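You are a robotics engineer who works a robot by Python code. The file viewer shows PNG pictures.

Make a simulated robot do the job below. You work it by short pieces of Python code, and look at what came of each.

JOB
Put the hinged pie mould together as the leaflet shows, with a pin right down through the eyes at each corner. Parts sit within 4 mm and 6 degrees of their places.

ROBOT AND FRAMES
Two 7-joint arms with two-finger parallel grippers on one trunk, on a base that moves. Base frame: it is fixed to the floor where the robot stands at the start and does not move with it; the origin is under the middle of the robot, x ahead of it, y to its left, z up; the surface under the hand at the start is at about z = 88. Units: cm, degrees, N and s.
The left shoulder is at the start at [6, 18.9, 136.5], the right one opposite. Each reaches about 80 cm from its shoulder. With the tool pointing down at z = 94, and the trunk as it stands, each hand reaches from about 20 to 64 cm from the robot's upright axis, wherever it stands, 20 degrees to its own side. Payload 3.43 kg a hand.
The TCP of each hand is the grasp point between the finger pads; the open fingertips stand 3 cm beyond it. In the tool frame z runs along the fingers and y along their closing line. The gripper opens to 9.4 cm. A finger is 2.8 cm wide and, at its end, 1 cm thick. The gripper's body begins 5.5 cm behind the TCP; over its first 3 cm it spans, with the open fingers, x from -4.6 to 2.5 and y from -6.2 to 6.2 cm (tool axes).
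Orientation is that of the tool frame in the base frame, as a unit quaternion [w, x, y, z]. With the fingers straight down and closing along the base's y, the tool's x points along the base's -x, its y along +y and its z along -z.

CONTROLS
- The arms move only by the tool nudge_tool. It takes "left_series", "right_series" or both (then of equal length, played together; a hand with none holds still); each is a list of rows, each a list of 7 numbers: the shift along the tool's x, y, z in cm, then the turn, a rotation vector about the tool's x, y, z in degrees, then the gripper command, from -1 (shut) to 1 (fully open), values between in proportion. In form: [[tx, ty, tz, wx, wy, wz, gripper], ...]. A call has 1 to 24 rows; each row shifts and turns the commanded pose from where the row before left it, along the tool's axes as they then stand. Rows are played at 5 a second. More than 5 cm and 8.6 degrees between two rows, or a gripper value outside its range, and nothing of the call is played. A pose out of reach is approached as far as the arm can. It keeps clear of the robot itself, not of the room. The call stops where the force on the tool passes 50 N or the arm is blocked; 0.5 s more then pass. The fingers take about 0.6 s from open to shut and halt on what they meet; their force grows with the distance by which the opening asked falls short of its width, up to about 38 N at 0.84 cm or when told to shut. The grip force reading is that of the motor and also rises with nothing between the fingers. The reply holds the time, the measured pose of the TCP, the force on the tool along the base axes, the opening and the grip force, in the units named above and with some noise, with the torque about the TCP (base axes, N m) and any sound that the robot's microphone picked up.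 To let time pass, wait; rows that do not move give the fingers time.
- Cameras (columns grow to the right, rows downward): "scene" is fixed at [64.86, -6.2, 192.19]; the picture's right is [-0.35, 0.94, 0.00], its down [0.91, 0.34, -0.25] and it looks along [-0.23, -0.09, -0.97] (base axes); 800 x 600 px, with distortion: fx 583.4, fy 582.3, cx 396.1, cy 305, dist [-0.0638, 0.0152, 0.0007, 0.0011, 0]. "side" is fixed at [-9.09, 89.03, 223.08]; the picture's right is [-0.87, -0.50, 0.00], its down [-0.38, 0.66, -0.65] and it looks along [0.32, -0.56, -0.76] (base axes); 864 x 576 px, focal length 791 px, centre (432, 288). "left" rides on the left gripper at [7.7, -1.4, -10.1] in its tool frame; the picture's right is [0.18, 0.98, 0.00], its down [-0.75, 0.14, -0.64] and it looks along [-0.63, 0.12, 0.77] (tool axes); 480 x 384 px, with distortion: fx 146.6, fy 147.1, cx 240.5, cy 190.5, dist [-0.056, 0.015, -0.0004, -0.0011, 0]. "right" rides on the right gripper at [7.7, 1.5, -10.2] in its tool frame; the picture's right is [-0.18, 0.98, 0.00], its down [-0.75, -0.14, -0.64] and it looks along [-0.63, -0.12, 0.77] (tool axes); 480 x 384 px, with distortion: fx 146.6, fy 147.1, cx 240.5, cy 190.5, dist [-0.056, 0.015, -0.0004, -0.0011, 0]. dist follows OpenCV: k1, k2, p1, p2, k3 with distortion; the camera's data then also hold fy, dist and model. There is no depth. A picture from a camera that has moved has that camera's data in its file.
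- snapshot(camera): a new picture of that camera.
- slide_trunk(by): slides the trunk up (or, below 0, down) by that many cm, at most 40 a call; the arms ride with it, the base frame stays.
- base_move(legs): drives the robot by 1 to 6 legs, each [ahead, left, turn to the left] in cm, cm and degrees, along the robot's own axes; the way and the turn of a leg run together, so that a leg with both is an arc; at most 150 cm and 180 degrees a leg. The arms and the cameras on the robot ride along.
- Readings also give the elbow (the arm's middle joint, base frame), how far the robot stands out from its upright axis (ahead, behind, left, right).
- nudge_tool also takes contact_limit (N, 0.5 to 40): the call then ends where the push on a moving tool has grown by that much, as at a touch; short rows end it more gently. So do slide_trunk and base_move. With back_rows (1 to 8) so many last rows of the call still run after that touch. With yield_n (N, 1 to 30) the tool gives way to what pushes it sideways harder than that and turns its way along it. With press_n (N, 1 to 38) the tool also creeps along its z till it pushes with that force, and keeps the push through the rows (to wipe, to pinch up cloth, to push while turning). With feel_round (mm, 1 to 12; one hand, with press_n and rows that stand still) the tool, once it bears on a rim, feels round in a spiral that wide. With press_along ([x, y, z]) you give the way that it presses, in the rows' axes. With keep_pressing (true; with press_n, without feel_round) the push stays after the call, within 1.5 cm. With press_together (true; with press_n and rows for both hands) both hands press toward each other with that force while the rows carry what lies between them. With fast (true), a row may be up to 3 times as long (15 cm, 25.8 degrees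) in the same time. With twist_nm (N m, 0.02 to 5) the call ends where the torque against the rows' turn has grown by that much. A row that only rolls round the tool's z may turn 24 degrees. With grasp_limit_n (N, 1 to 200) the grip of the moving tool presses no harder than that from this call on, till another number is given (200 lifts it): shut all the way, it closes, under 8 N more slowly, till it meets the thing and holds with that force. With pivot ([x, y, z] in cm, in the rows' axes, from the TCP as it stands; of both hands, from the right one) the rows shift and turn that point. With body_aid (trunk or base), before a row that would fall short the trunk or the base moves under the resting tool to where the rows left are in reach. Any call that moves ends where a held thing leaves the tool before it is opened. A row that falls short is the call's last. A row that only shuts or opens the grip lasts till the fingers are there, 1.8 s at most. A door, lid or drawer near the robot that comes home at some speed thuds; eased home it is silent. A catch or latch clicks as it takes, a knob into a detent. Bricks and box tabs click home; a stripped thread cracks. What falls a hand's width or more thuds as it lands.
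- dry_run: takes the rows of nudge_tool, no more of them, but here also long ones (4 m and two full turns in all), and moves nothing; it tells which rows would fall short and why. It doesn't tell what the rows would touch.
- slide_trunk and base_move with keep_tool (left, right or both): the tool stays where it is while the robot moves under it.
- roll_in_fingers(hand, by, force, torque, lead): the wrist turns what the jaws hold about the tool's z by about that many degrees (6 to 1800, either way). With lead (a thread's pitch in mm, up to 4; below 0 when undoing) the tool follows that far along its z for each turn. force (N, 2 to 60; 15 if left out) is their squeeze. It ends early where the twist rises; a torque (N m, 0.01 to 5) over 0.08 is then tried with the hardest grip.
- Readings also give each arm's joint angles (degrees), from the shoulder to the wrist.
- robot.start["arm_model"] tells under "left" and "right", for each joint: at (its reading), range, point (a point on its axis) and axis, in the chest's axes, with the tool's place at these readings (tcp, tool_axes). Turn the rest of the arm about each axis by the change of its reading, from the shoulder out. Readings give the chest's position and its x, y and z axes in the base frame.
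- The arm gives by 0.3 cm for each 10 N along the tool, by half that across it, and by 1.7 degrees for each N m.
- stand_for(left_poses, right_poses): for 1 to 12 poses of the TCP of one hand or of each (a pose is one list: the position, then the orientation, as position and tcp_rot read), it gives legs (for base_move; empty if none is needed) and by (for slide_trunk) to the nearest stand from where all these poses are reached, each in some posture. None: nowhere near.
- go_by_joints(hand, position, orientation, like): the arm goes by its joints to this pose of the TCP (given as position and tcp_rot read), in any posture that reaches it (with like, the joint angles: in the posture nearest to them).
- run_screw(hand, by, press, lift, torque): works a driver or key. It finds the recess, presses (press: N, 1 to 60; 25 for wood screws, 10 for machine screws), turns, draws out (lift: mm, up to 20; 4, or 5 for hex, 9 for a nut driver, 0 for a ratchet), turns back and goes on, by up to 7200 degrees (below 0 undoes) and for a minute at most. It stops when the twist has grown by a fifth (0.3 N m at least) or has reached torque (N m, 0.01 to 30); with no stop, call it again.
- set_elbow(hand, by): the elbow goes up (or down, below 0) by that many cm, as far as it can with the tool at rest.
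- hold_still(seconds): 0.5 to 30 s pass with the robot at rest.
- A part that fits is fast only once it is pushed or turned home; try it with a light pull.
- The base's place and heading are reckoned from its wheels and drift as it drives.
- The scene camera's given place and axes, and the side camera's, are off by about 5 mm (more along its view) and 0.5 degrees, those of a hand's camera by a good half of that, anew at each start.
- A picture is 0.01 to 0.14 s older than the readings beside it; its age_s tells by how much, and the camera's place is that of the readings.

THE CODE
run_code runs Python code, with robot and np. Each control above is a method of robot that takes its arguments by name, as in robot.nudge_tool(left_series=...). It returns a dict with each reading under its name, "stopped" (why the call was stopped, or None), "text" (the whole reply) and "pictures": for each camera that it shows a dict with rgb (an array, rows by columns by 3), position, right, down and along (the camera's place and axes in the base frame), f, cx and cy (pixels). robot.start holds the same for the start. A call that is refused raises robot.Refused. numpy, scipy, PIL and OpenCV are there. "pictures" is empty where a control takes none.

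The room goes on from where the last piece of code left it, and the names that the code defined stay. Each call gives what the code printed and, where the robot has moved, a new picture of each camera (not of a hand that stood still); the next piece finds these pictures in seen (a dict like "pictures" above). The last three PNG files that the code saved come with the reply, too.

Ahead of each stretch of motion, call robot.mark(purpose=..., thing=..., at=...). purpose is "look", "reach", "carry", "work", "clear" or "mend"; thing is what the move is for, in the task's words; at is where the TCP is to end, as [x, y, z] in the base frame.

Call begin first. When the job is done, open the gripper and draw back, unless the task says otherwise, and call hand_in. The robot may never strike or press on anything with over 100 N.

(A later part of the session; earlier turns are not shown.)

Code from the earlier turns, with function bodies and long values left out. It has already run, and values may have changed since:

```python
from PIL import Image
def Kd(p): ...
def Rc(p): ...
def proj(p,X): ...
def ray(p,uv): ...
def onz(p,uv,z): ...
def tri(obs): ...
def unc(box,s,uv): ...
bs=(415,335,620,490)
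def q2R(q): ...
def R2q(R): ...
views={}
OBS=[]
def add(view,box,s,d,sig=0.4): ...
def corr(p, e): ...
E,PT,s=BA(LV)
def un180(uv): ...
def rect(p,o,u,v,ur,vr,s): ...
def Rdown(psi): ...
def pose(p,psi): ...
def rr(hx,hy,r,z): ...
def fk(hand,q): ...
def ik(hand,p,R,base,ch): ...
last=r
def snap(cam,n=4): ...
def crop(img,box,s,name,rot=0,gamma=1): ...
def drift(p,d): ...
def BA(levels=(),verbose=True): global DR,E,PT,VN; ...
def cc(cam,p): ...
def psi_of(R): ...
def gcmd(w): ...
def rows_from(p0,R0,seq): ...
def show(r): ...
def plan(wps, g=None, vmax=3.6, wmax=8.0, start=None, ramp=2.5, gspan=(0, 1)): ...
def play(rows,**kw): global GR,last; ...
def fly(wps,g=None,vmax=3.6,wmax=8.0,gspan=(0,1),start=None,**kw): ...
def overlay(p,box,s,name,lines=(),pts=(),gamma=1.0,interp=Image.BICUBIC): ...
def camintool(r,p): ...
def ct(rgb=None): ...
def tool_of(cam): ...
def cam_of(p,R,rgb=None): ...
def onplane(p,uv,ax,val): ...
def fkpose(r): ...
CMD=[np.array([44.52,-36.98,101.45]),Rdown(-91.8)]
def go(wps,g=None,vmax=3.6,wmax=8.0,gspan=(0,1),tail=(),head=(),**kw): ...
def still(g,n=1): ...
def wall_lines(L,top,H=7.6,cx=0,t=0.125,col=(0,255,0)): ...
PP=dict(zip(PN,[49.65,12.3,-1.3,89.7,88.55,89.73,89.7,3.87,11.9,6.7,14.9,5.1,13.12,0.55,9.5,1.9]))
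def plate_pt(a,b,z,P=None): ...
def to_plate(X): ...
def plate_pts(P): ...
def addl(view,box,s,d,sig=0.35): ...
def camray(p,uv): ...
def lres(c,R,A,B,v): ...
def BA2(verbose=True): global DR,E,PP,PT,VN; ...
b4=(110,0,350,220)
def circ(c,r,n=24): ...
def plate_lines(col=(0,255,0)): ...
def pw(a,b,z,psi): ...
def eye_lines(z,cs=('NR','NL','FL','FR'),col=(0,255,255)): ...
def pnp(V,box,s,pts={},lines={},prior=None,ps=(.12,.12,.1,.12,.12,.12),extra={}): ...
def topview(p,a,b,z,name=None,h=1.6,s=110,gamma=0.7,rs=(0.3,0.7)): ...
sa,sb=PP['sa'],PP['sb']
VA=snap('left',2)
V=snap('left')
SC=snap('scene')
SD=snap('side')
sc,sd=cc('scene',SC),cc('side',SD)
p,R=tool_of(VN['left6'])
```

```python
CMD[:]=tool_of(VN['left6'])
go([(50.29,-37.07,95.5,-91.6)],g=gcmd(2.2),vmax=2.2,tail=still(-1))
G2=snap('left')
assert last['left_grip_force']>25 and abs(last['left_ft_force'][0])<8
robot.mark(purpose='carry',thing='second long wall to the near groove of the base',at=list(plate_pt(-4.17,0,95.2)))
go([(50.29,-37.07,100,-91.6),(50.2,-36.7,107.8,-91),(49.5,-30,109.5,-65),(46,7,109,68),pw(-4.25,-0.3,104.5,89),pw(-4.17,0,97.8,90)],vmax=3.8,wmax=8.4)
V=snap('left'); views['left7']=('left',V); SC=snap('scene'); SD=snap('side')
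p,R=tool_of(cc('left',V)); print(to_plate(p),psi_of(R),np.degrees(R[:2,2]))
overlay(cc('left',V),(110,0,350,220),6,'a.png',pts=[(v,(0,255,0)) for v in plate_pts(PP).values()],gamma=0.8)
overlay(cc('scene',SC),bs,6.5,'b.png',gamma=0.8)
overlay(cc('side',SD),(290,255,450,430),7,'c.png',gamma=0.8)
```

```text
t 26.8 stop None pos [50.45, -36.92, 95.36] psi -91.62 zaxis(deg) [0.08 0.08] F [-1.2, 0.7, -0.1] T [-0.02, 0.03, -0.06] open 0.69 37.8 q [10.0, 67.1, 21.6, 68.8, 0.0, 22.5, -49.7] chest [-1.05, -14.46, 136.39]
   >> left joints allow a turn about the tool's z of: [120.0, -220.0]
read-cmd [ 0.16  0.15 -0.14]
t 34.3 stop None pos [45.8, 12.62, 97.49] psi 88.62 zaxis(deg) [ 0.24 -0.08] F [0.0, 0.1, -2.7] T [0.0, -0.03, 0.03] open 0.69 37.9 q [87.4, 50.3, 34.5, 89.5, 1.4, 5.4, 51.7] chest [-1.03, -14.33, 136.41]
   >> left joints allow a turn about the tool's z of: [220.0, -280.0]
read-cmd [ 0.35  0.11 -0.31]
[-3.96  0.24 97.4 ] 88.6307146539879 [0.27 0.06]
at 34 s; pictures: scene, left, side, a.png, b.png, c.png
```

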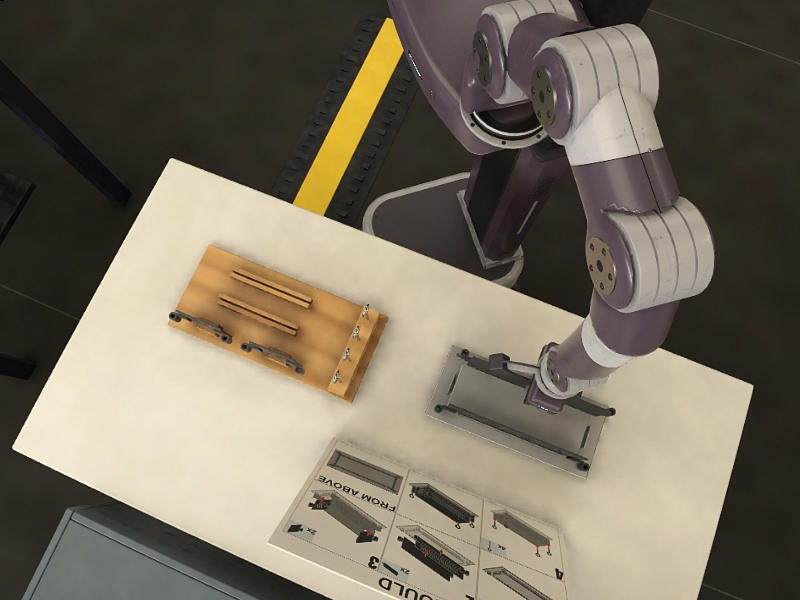

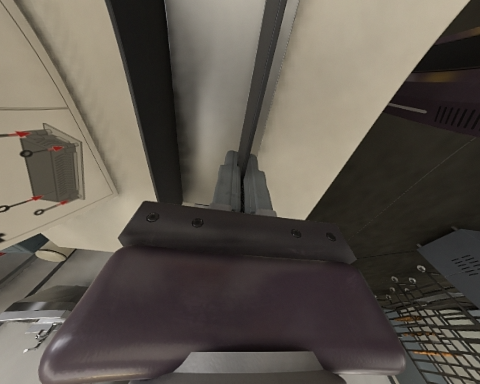

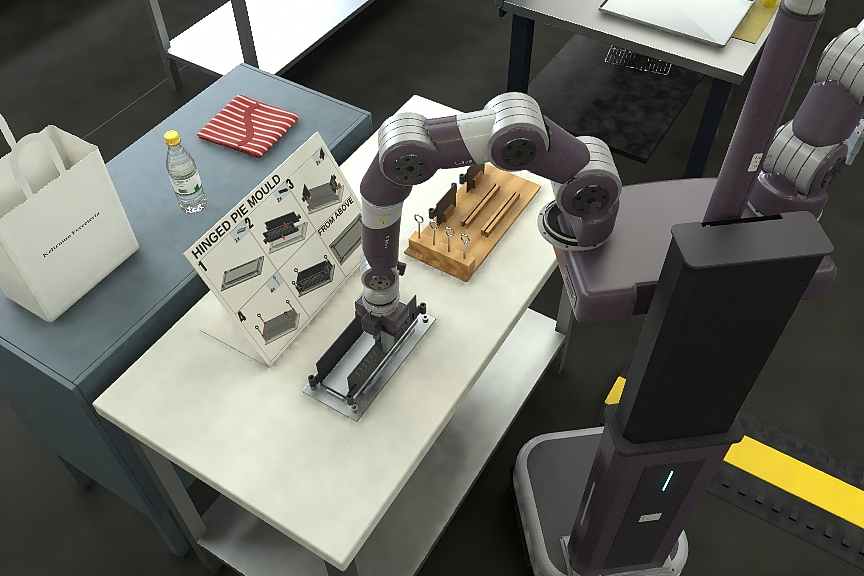

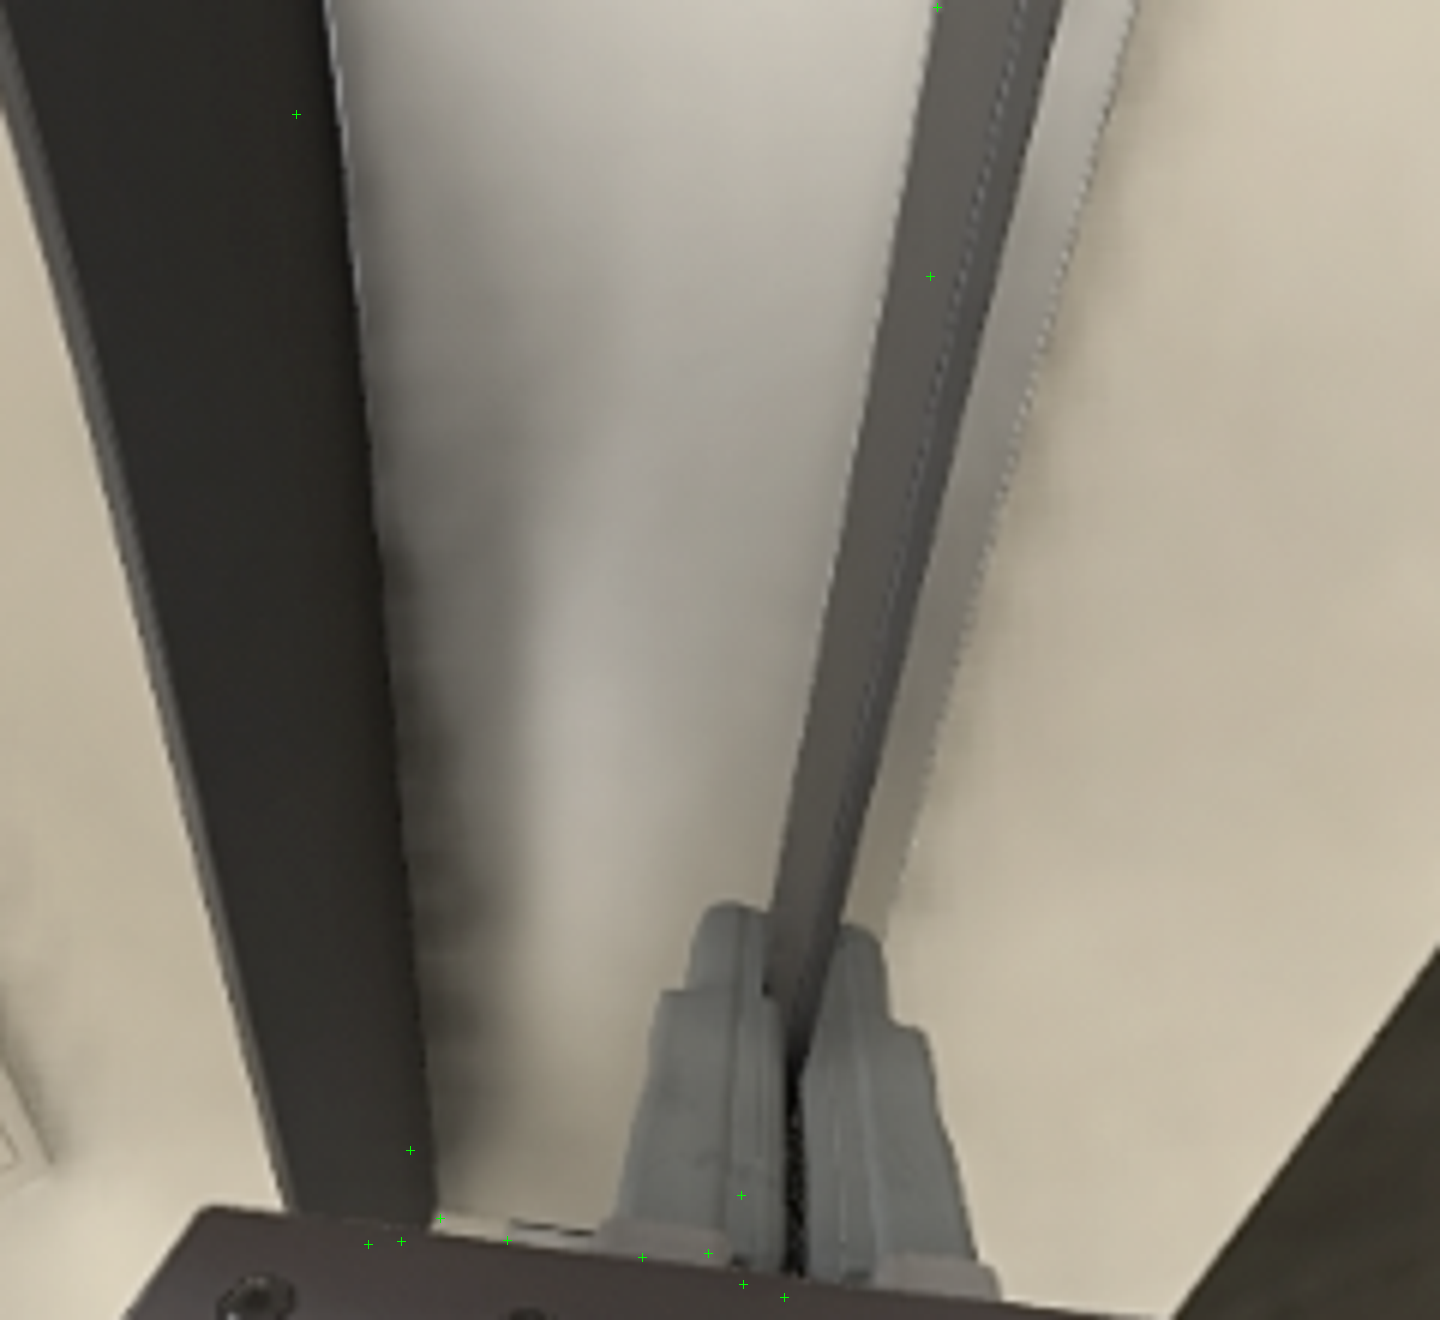

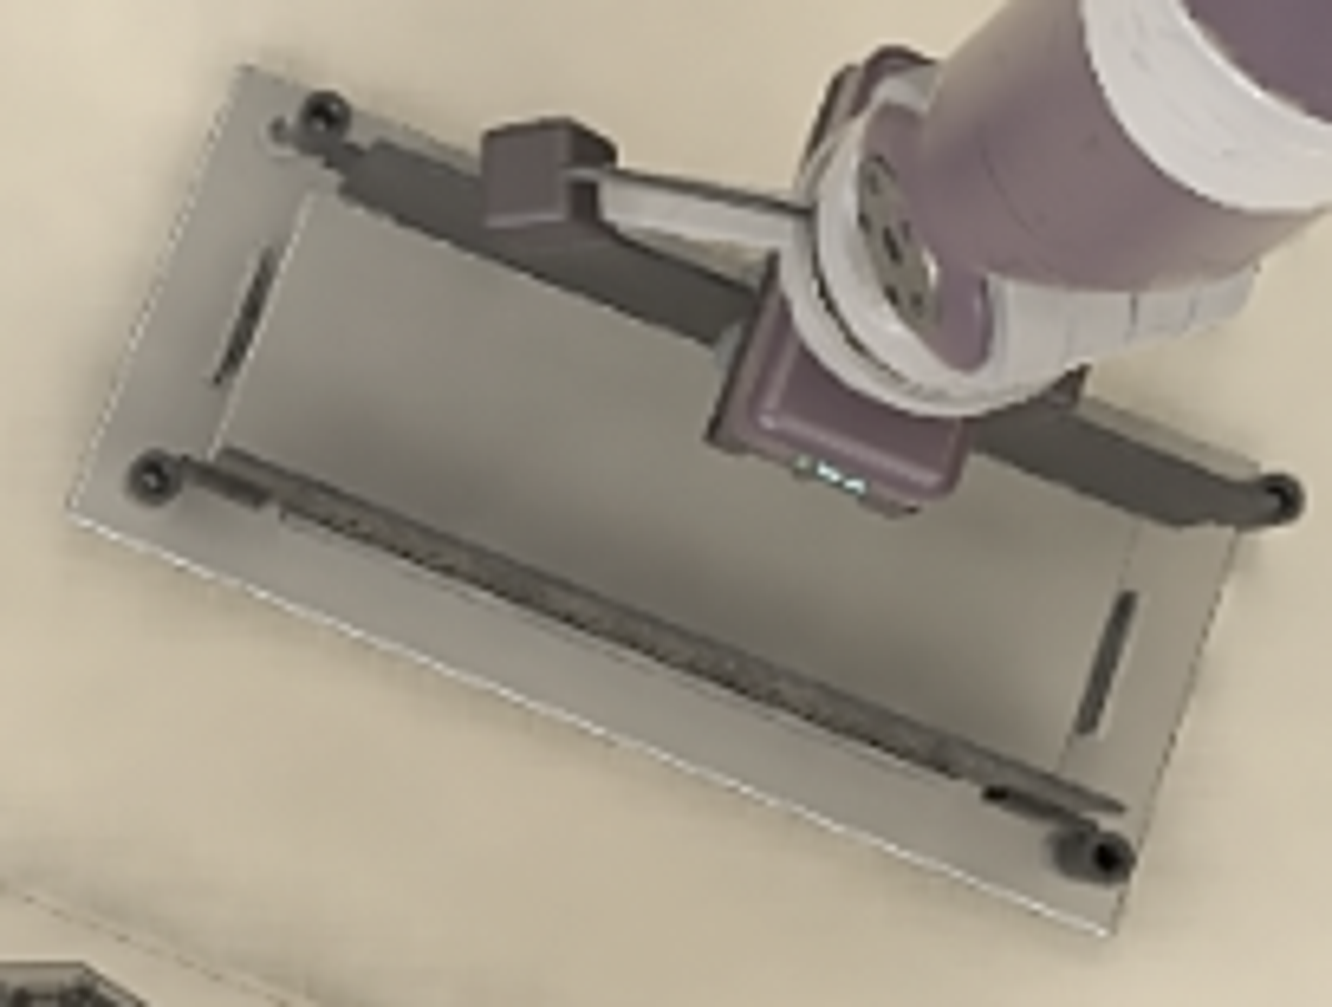

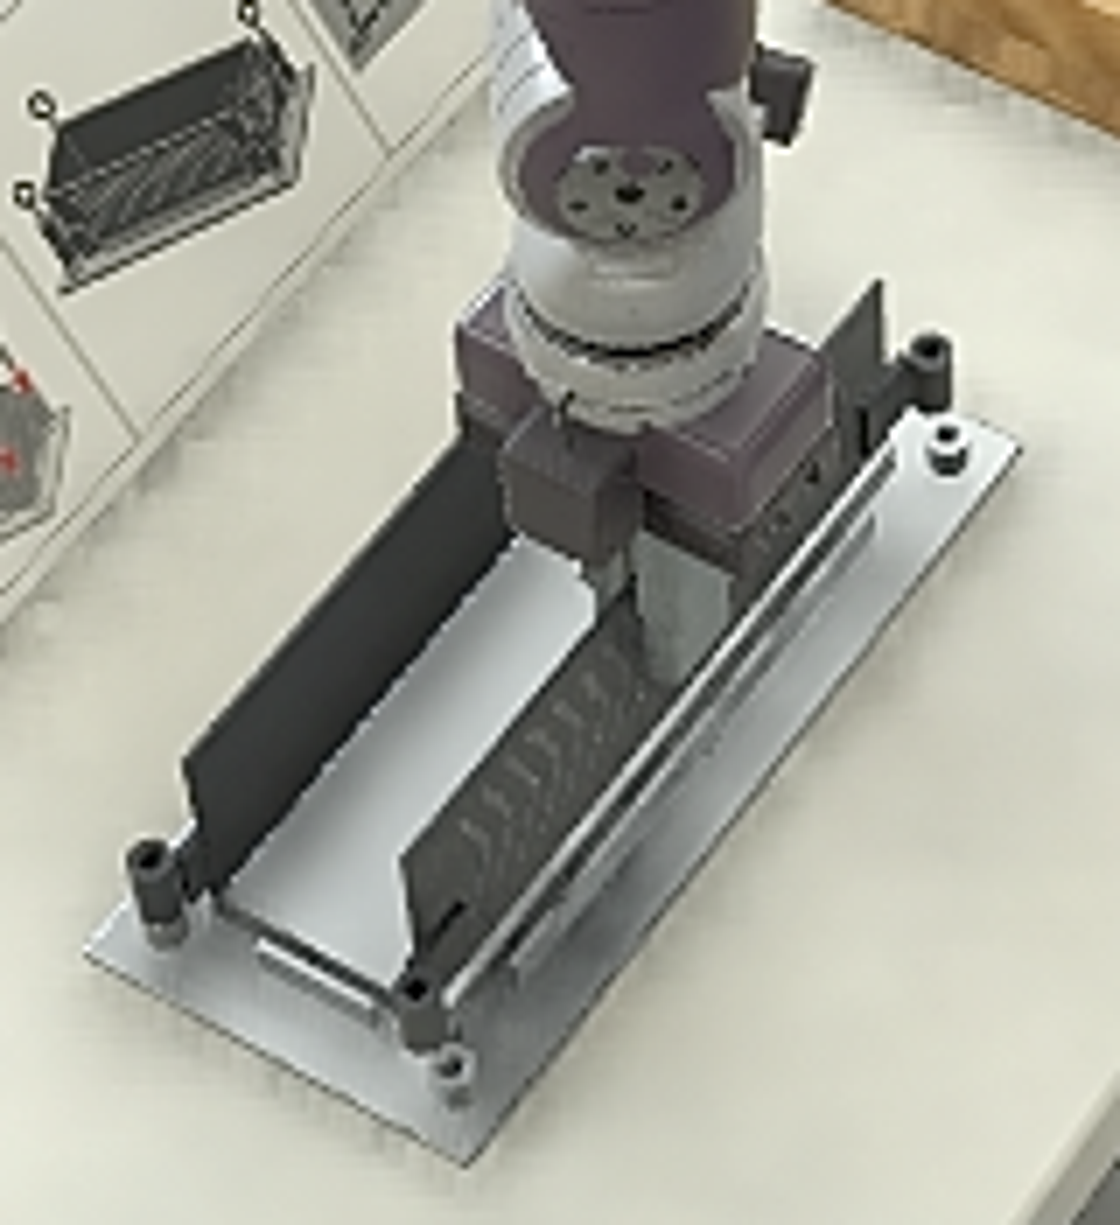

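```python
addl('left7',b4,6,dict(rFR_rFL=[(325,10),(363,380),(398,770),(432,1150)],cNR_cNL=[(1138,10),(1030,420),(930,790)]))
add('left7',b4,6,dict(rFL=(437,1211),jFL=(508,1232)),0.5)
BA2()
p,R=tool_of(VN['left7']); print(to_plate(p),psi_of(R)-PP['yaw'],np.degrees(R[:2,2]))
sc,sd=cc('scene',SC),cc('side',SD)
for n,a,b in [('eyeL',(1280,499),(417,987)),('eyeR',(326,114),(929,350)),('topL',(1266,492),(403,856)),('topR',(373,143),(879,279)),('far eyeL',(1107,857),(148,859)),('far topL',(1126,806),(186,765))]:
    X,e=tri([(sc,unc(bs,6.5,a)),(sd,unc((290,255),7,b))]);print(n,to_plate(X),e)
sa,sb=PP['sa'],PP['sb']
Image.fromarray(np.hstack([topview(c,-sa,j*sb,94.35) for c in (sc,sd) for j in(-1,1)])).save('a.png')
```

```text
{'scene': array([ 0.19, -0.25,  0.13, -0.09,  0.3 , -0.28]), 'side': array([ 0.22, -0.07,  0.21, -0.06, -0.1 ,  0.11]), 'left': array([ 0.1 ,  0.17,  0.29, -0.2 ,  0.08,  0.06]), 'right': array([ 0.1 ,  0.  ,  0.11, -0.  ,  0.07,  0.13])} drift [-0.27 -0.03  0.42] cost 86.29229855839824 574
{'left0': array([-0.02,  0.01, -0.04,  0.02,  0.01,  0.02]), 'right0': array([ 0.02,  0.  ,  0.01, -0.  ,  0.01,  0.02]), 'left1': array([-0.04, -0.02, -0.06,  0.  ,  0.06, -0.05]), 'left2': array([ 0.09, -0.09, -0.  , -0.02, -0.02, -0.01]), 'left3': array([-0.05,  0.1 ,  0.04, -0.06,  0.04, -0.04]), 'left4': array([ 0.  ,  0.06,  0.01, -0.  , -0.02,  0.01]), 'left6': array([ 0.02, -0.02,  0.05,  0.05, -0.05,  0.08]), 'left5': array([ 0.01,  0.01, -0.06,  0.01,  0.01, -0.03]), 'left7': array([-0.02, -0.01,  0.09, -0.02, -0.04,  0.03])}
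{'cx': 49.618, 'cy': 12.26, 'yaw': -1.123, 'zr': 89.662, 'zc': 88.431, 'zs': 89.636, 'zg': 89.58, 'ra': 3.885, 'rb': 11.91, 'ca': 6.72, 'cb': 14.876, 'sa': 5.106, 'sb': 13.131, 'gw': 0.625, 'gl': 9.478, 'gs': 1.991}
big left0 L2L [-1.05 -0.71]
big left0 S2L [-0.79 -0.5 ]
big scene0 gFL [-0.3  1. ]
big left0 jNR [0.17 1.04]
big left0 jNL [-0.36  1.14]
[-3.94  0.47 97.32] 89.70729829711166 [0.28 0.08]
eyeL [-4.83 13.8  94.41] [array([0., 0.]), array([ 0., -0.])]
eyeR [ -4.99 -12.48  94.4 ] [array([0.1, 0.4]), array([ 0.3, -0.1])]
topL [-3.94 12.32 98.24] [array([0.5, 1.2]), array([ 1. , -0.1])]
topR [ -3.98 -11.36  98.23] [array([0.1, 0.2]), array([ 0.1, -0. ])]
far eyeL [ 5.15 13.11 92.02] [array([0.1, 0.3]), array([ 0.2, -0. ])]
far topL [ 4.17 11.95 95.96] [array([0. , 0.1]), array([ 0.1, -0. ])]
at 34 s; pictures: a.png
```

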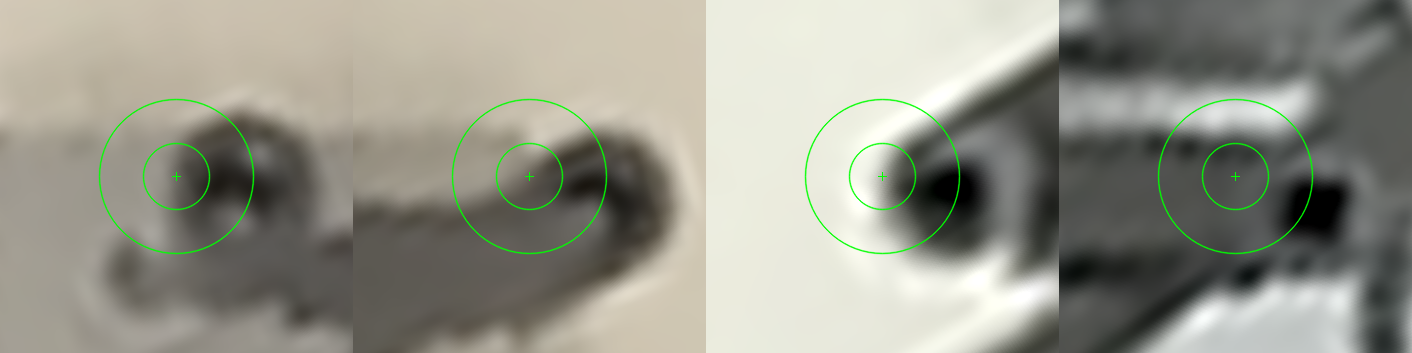

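```python
CMD[:]=tool_of(VN['left7'])
go([pw(-4.15,-0.15,96.75,90),pw(-4.15,-0.15,95.2,90)],vmax=0.33,contact_limit=4)
V=snap('left'); SC=snap('scene'); SD=snap('side'); sc,sd=cc('scene',SC),cc('side',SD)
Image.fromarray(np.hstack([topview(c,-sa,j*sb,92.3) for c in (sc,sd) for j in(-1,1)])).save('a.png')
overlay(cam_of(*CMD,V['rgb']),b4,6,'b.png',plate_lines(),gamma=0.8)
```

```text
t 37.2 stop None pos [45.41, 11.95, 95.41] psi 89.03 zaxis(deg) [0.08 0.08] F [1.7, 0.4, -1.5] T [-0.04, -0.15, -0.08] open 0.69 37.6 q [86.8, 53.5, 35.1, 87.8, 1.6, 3.4, 52.5] chest [-0.98, -14.35, 136.41]
   >> left joints allow a turn about the tool's z of: [360.0, -280.0]
read-cmd [-0.06 -0.24  0.21]
at 37 s; pictures: scene, left, side, a.png, b.png
```

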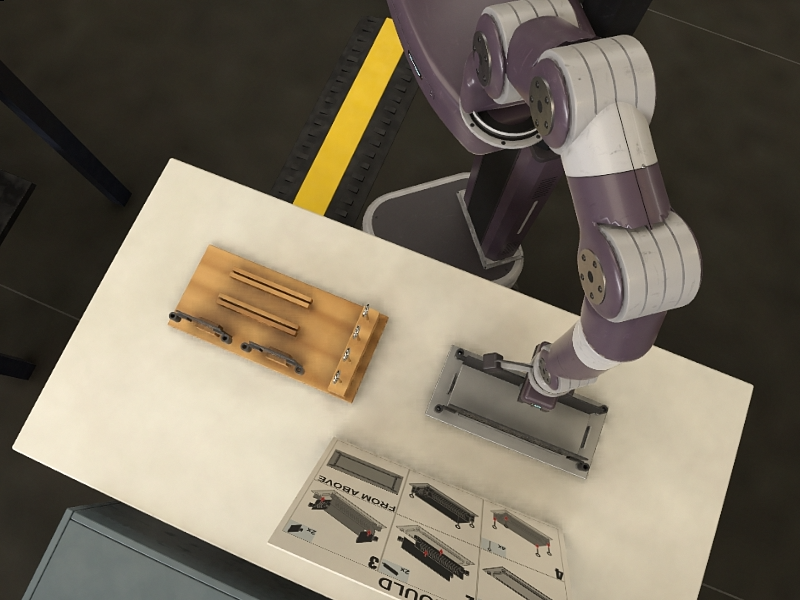

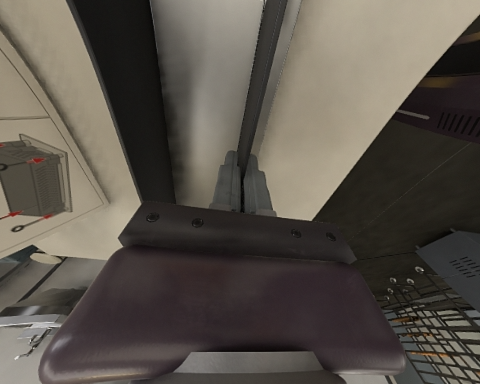

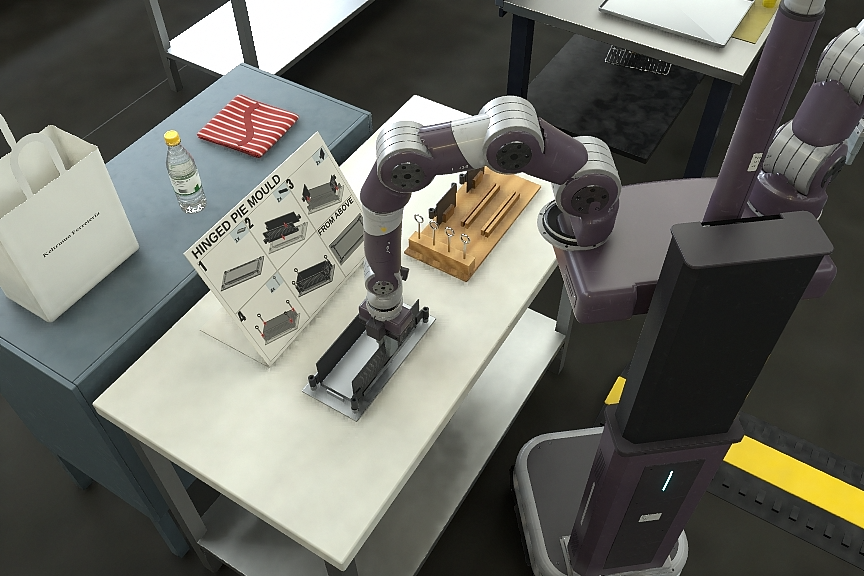

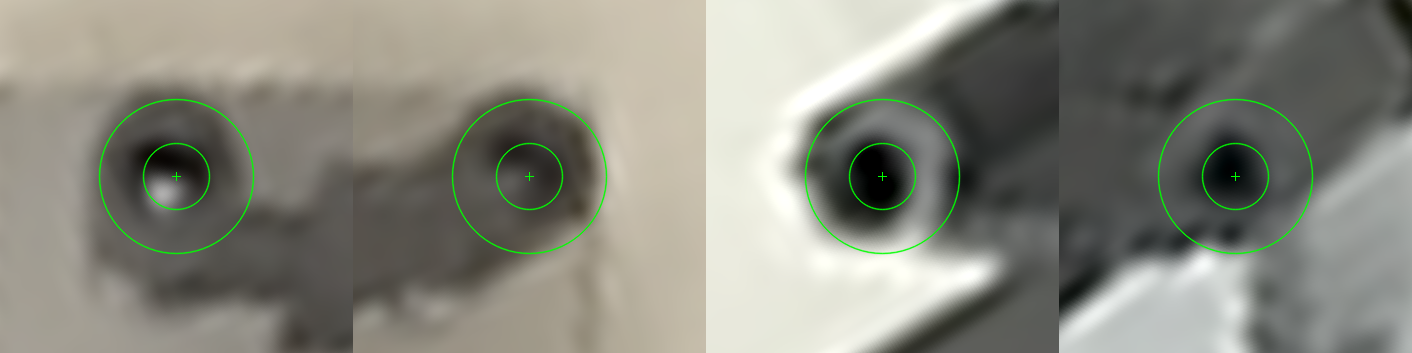

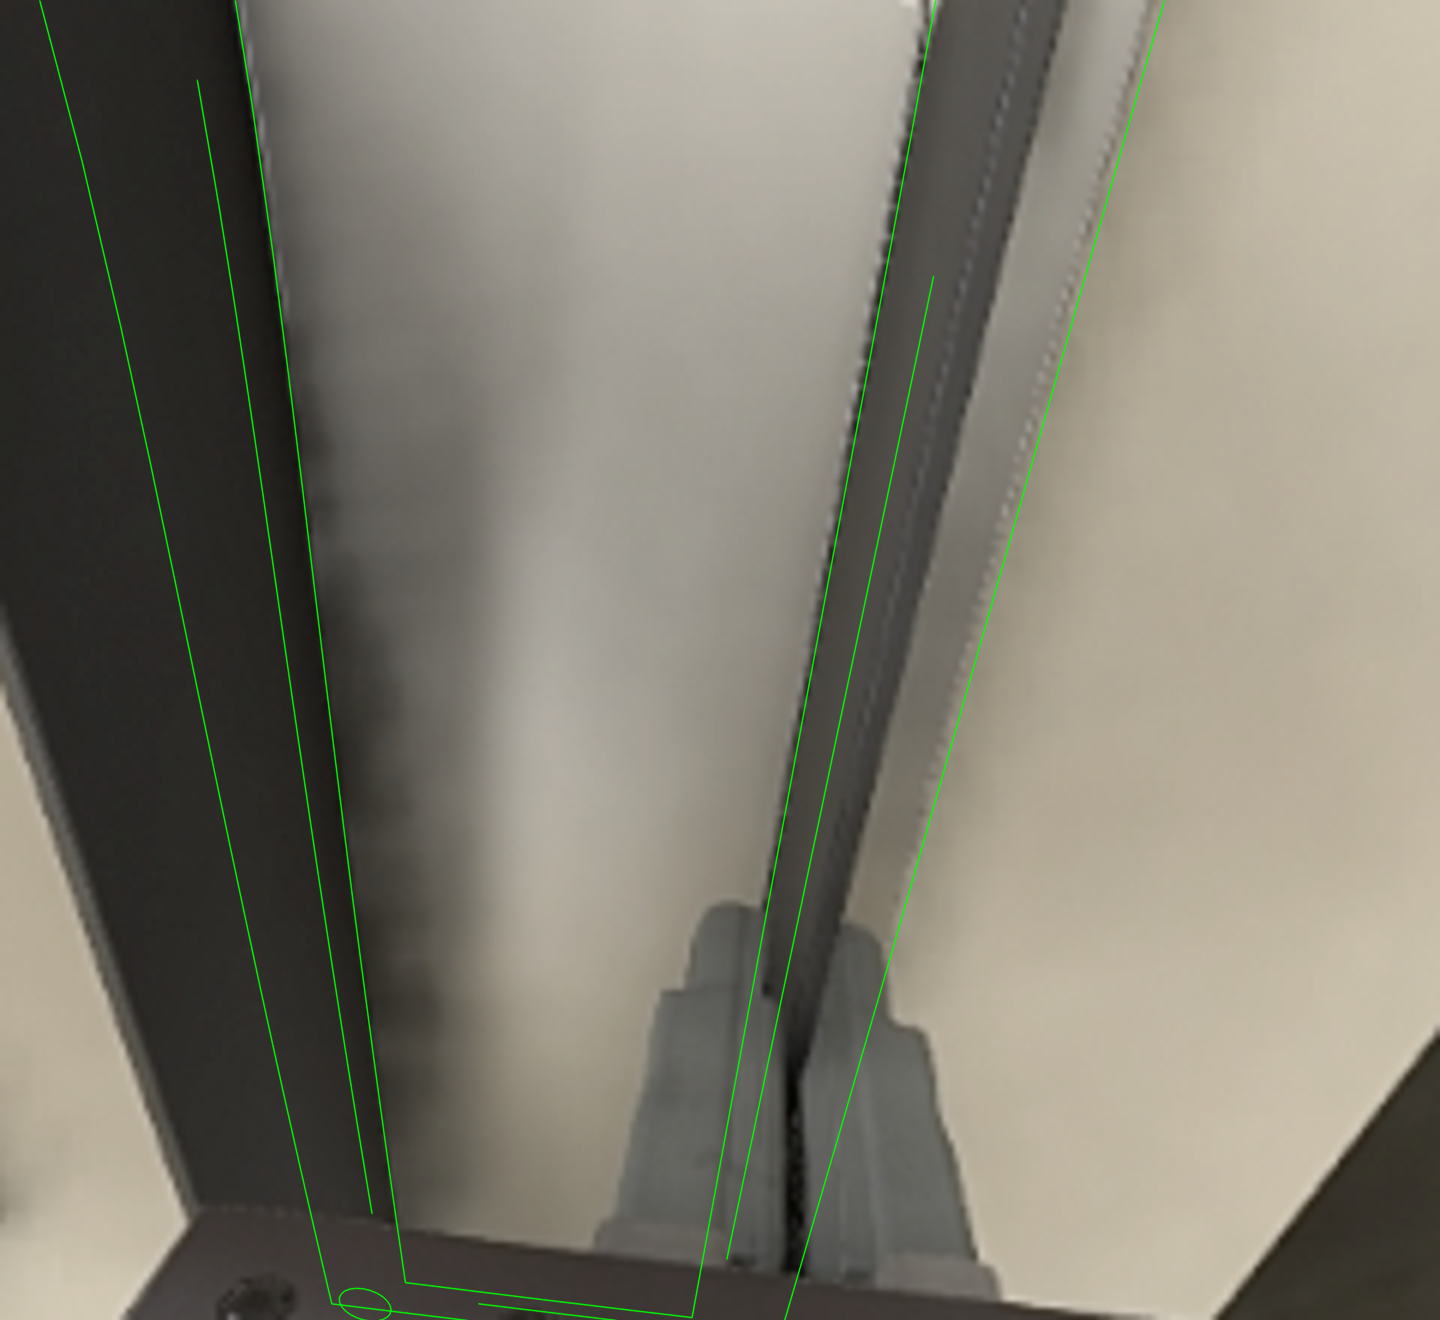

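```python
play([[-0.08,-0.07,0.03,0,0,0,-1]]+[[0,0,0.08,0,0,0,-1]]*8,contact_limit=3)
SC=snap('scene'); SD=snap('side'); sc,sd=cc('scene',SC),cc('side',SD)
Image.fromarray(np.hstack([topview(c,-sa,j*sb,92.05) for c in (sc,sd) for j in(-1,1)])).save('a.png')
```

```text
t 39.0 stop stopped in row 6 (left hand): the force on the tool changed by as much as was asked; the commanded pose now lies on the row's line, as far along as the tool got pos [45.59, 12.06, 95.13] psi 88.87 zaxis(deg) [0. 0.] F [0.6, 0.2, -0.8] T [0.03, -0.11, -0.06] open 0.69 37.9 q [86.7, 54.2, 35.0, 87.1, -0.1, 3.6, 54.3] chest [-1.0, -14.33, 136.4]
   >> left joints allow a turn about the tool's z of: [220.0, -280.0]
   >> stopped in row 6 (left hand): the force on the tool changed by as much as was asked; the commanded pose now lies on the row's line, as far along as the tool got
at 39 s; pictures: scene, side, a.png
```

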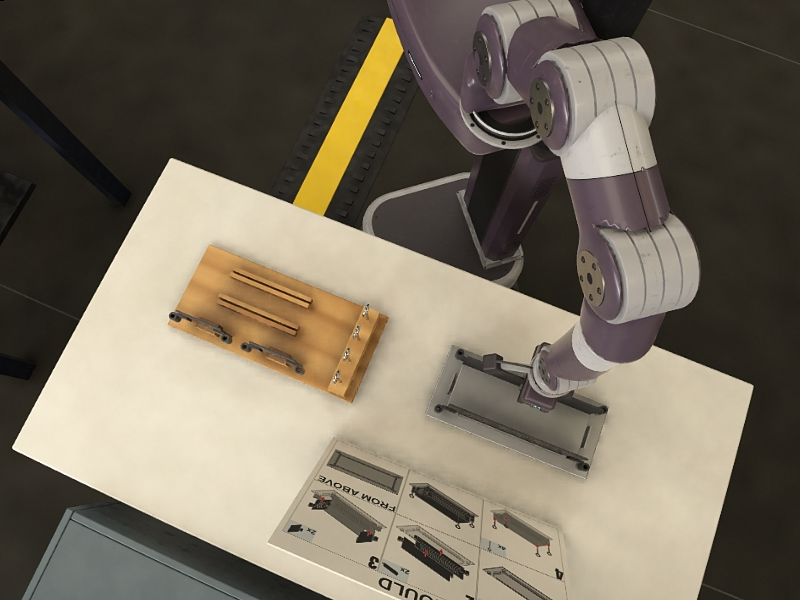

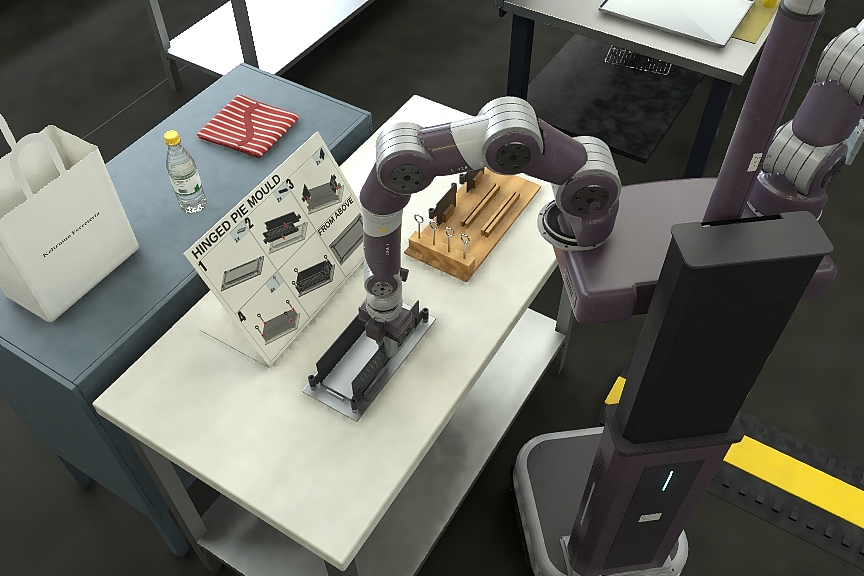

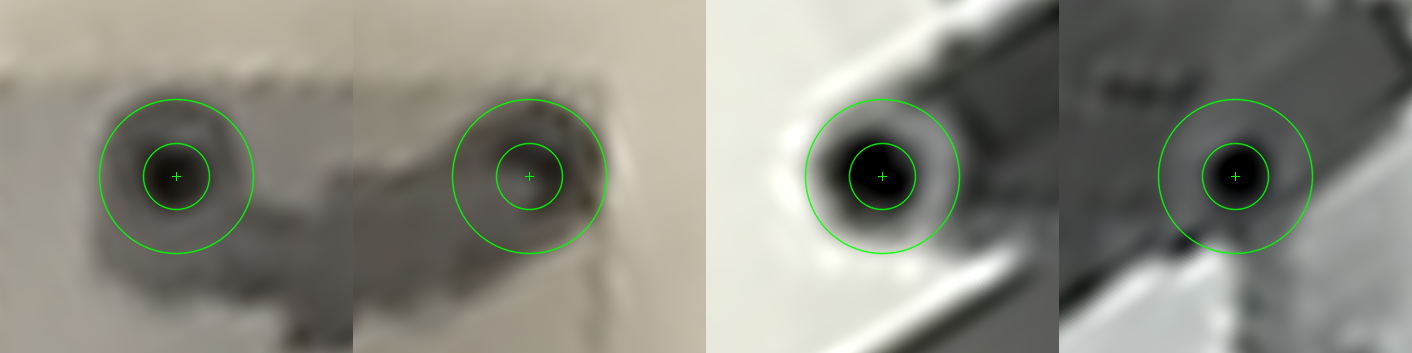

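```python
robot.mark(purpose='clear',thing='second long wall',at=list(plate_pt(-4.12,-0.15,100.5)))
CMD[:]=[plate_pt(-4.12,-0.15,95.05),Rdown(88.9)]
go([pw(-4.12,-0.15,100.5,90)],g=gcmd(2.6),vmax=2.5,gspan=(-1,0),head=[[0,0,0.03,0,0,0,gcmd(1.2)],[0,0,0,0,0,0,gcmd(2.2)]])
VA=snap('left',2)
cS1=(PT['eS1R']+PT['eS1L'])/2-[0.97,-0.03,0]; print(cS1)
robot.mark(purpose='reach',thing='first short wall',at=[cS1[0],cS1[1],95.5])
go([(46.5,7,105,88.8),(54,-33,105.5,88.3),(cS1[0],cS1[1],101.5,88.2)],vmax=4.2)
V=snap('left'); views['left9']=('left',V); SC=snap('scene'); SD=snap('side'); sc,sd=cc('scene',SC),cc('side',SD)
Image.fromarray(np.vstack([np.hstack([topview(c,i*sa,j*sb,92.05) for c in (sc,sd) for j in(-1,1)]) for i in(-1,1)])).save('a.png')
b9=(150,0,380,220)
overlay(cc('left',V),b9,6,'b.png',pts=[(v,(0,255,0)) for k,v in PT.items() if 'L1' not in k and 'L2' not in k],gamma=0.6)
overlay(cc('left',VA),b4,6,'c.png',plate_lines(),gamma=0.8)
```

```text
t 41.8 stop None pos [45.52, 12.13, 100.65] psi 88.87 zaxis(deg) [0. 0.] F [0.3, 0.2, -0.3] T [-0.01, 0.0, 0.01] open 2.61 0.0 q [86.8, 43.9, 34.5, 94.6, -0.1, 7.1, 54.2] chest [-1.05, -14.35, 136.41]
   >> left joints allow a turn about the tool's z of: [220.0, -120.0]
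read-cmd [ 0.02 -0.06  0.15]
[ 55.54 -44.34  94.63]
t 45.4 stop None pos [55.65, -44.65, 101.78] psi 88.54 zaxis(deg) [0. 0.] F [0.5, 0.1, -0.2] T [0.01, -0.01, -0.01] open 2.61 0.1 q [7.7, 74.3, 10.0, 50.3, 0.0, 45.3, 132.7] chest [-1.01, -14.43, 136.36]
   >> left joints allow a turn about the tool's z of: [300.0, -40.0]
read-cmd [ 0.11 -0.31  0.28]
at 45 s; pictures: scene, left, side, a.png, b.png, c.png
```

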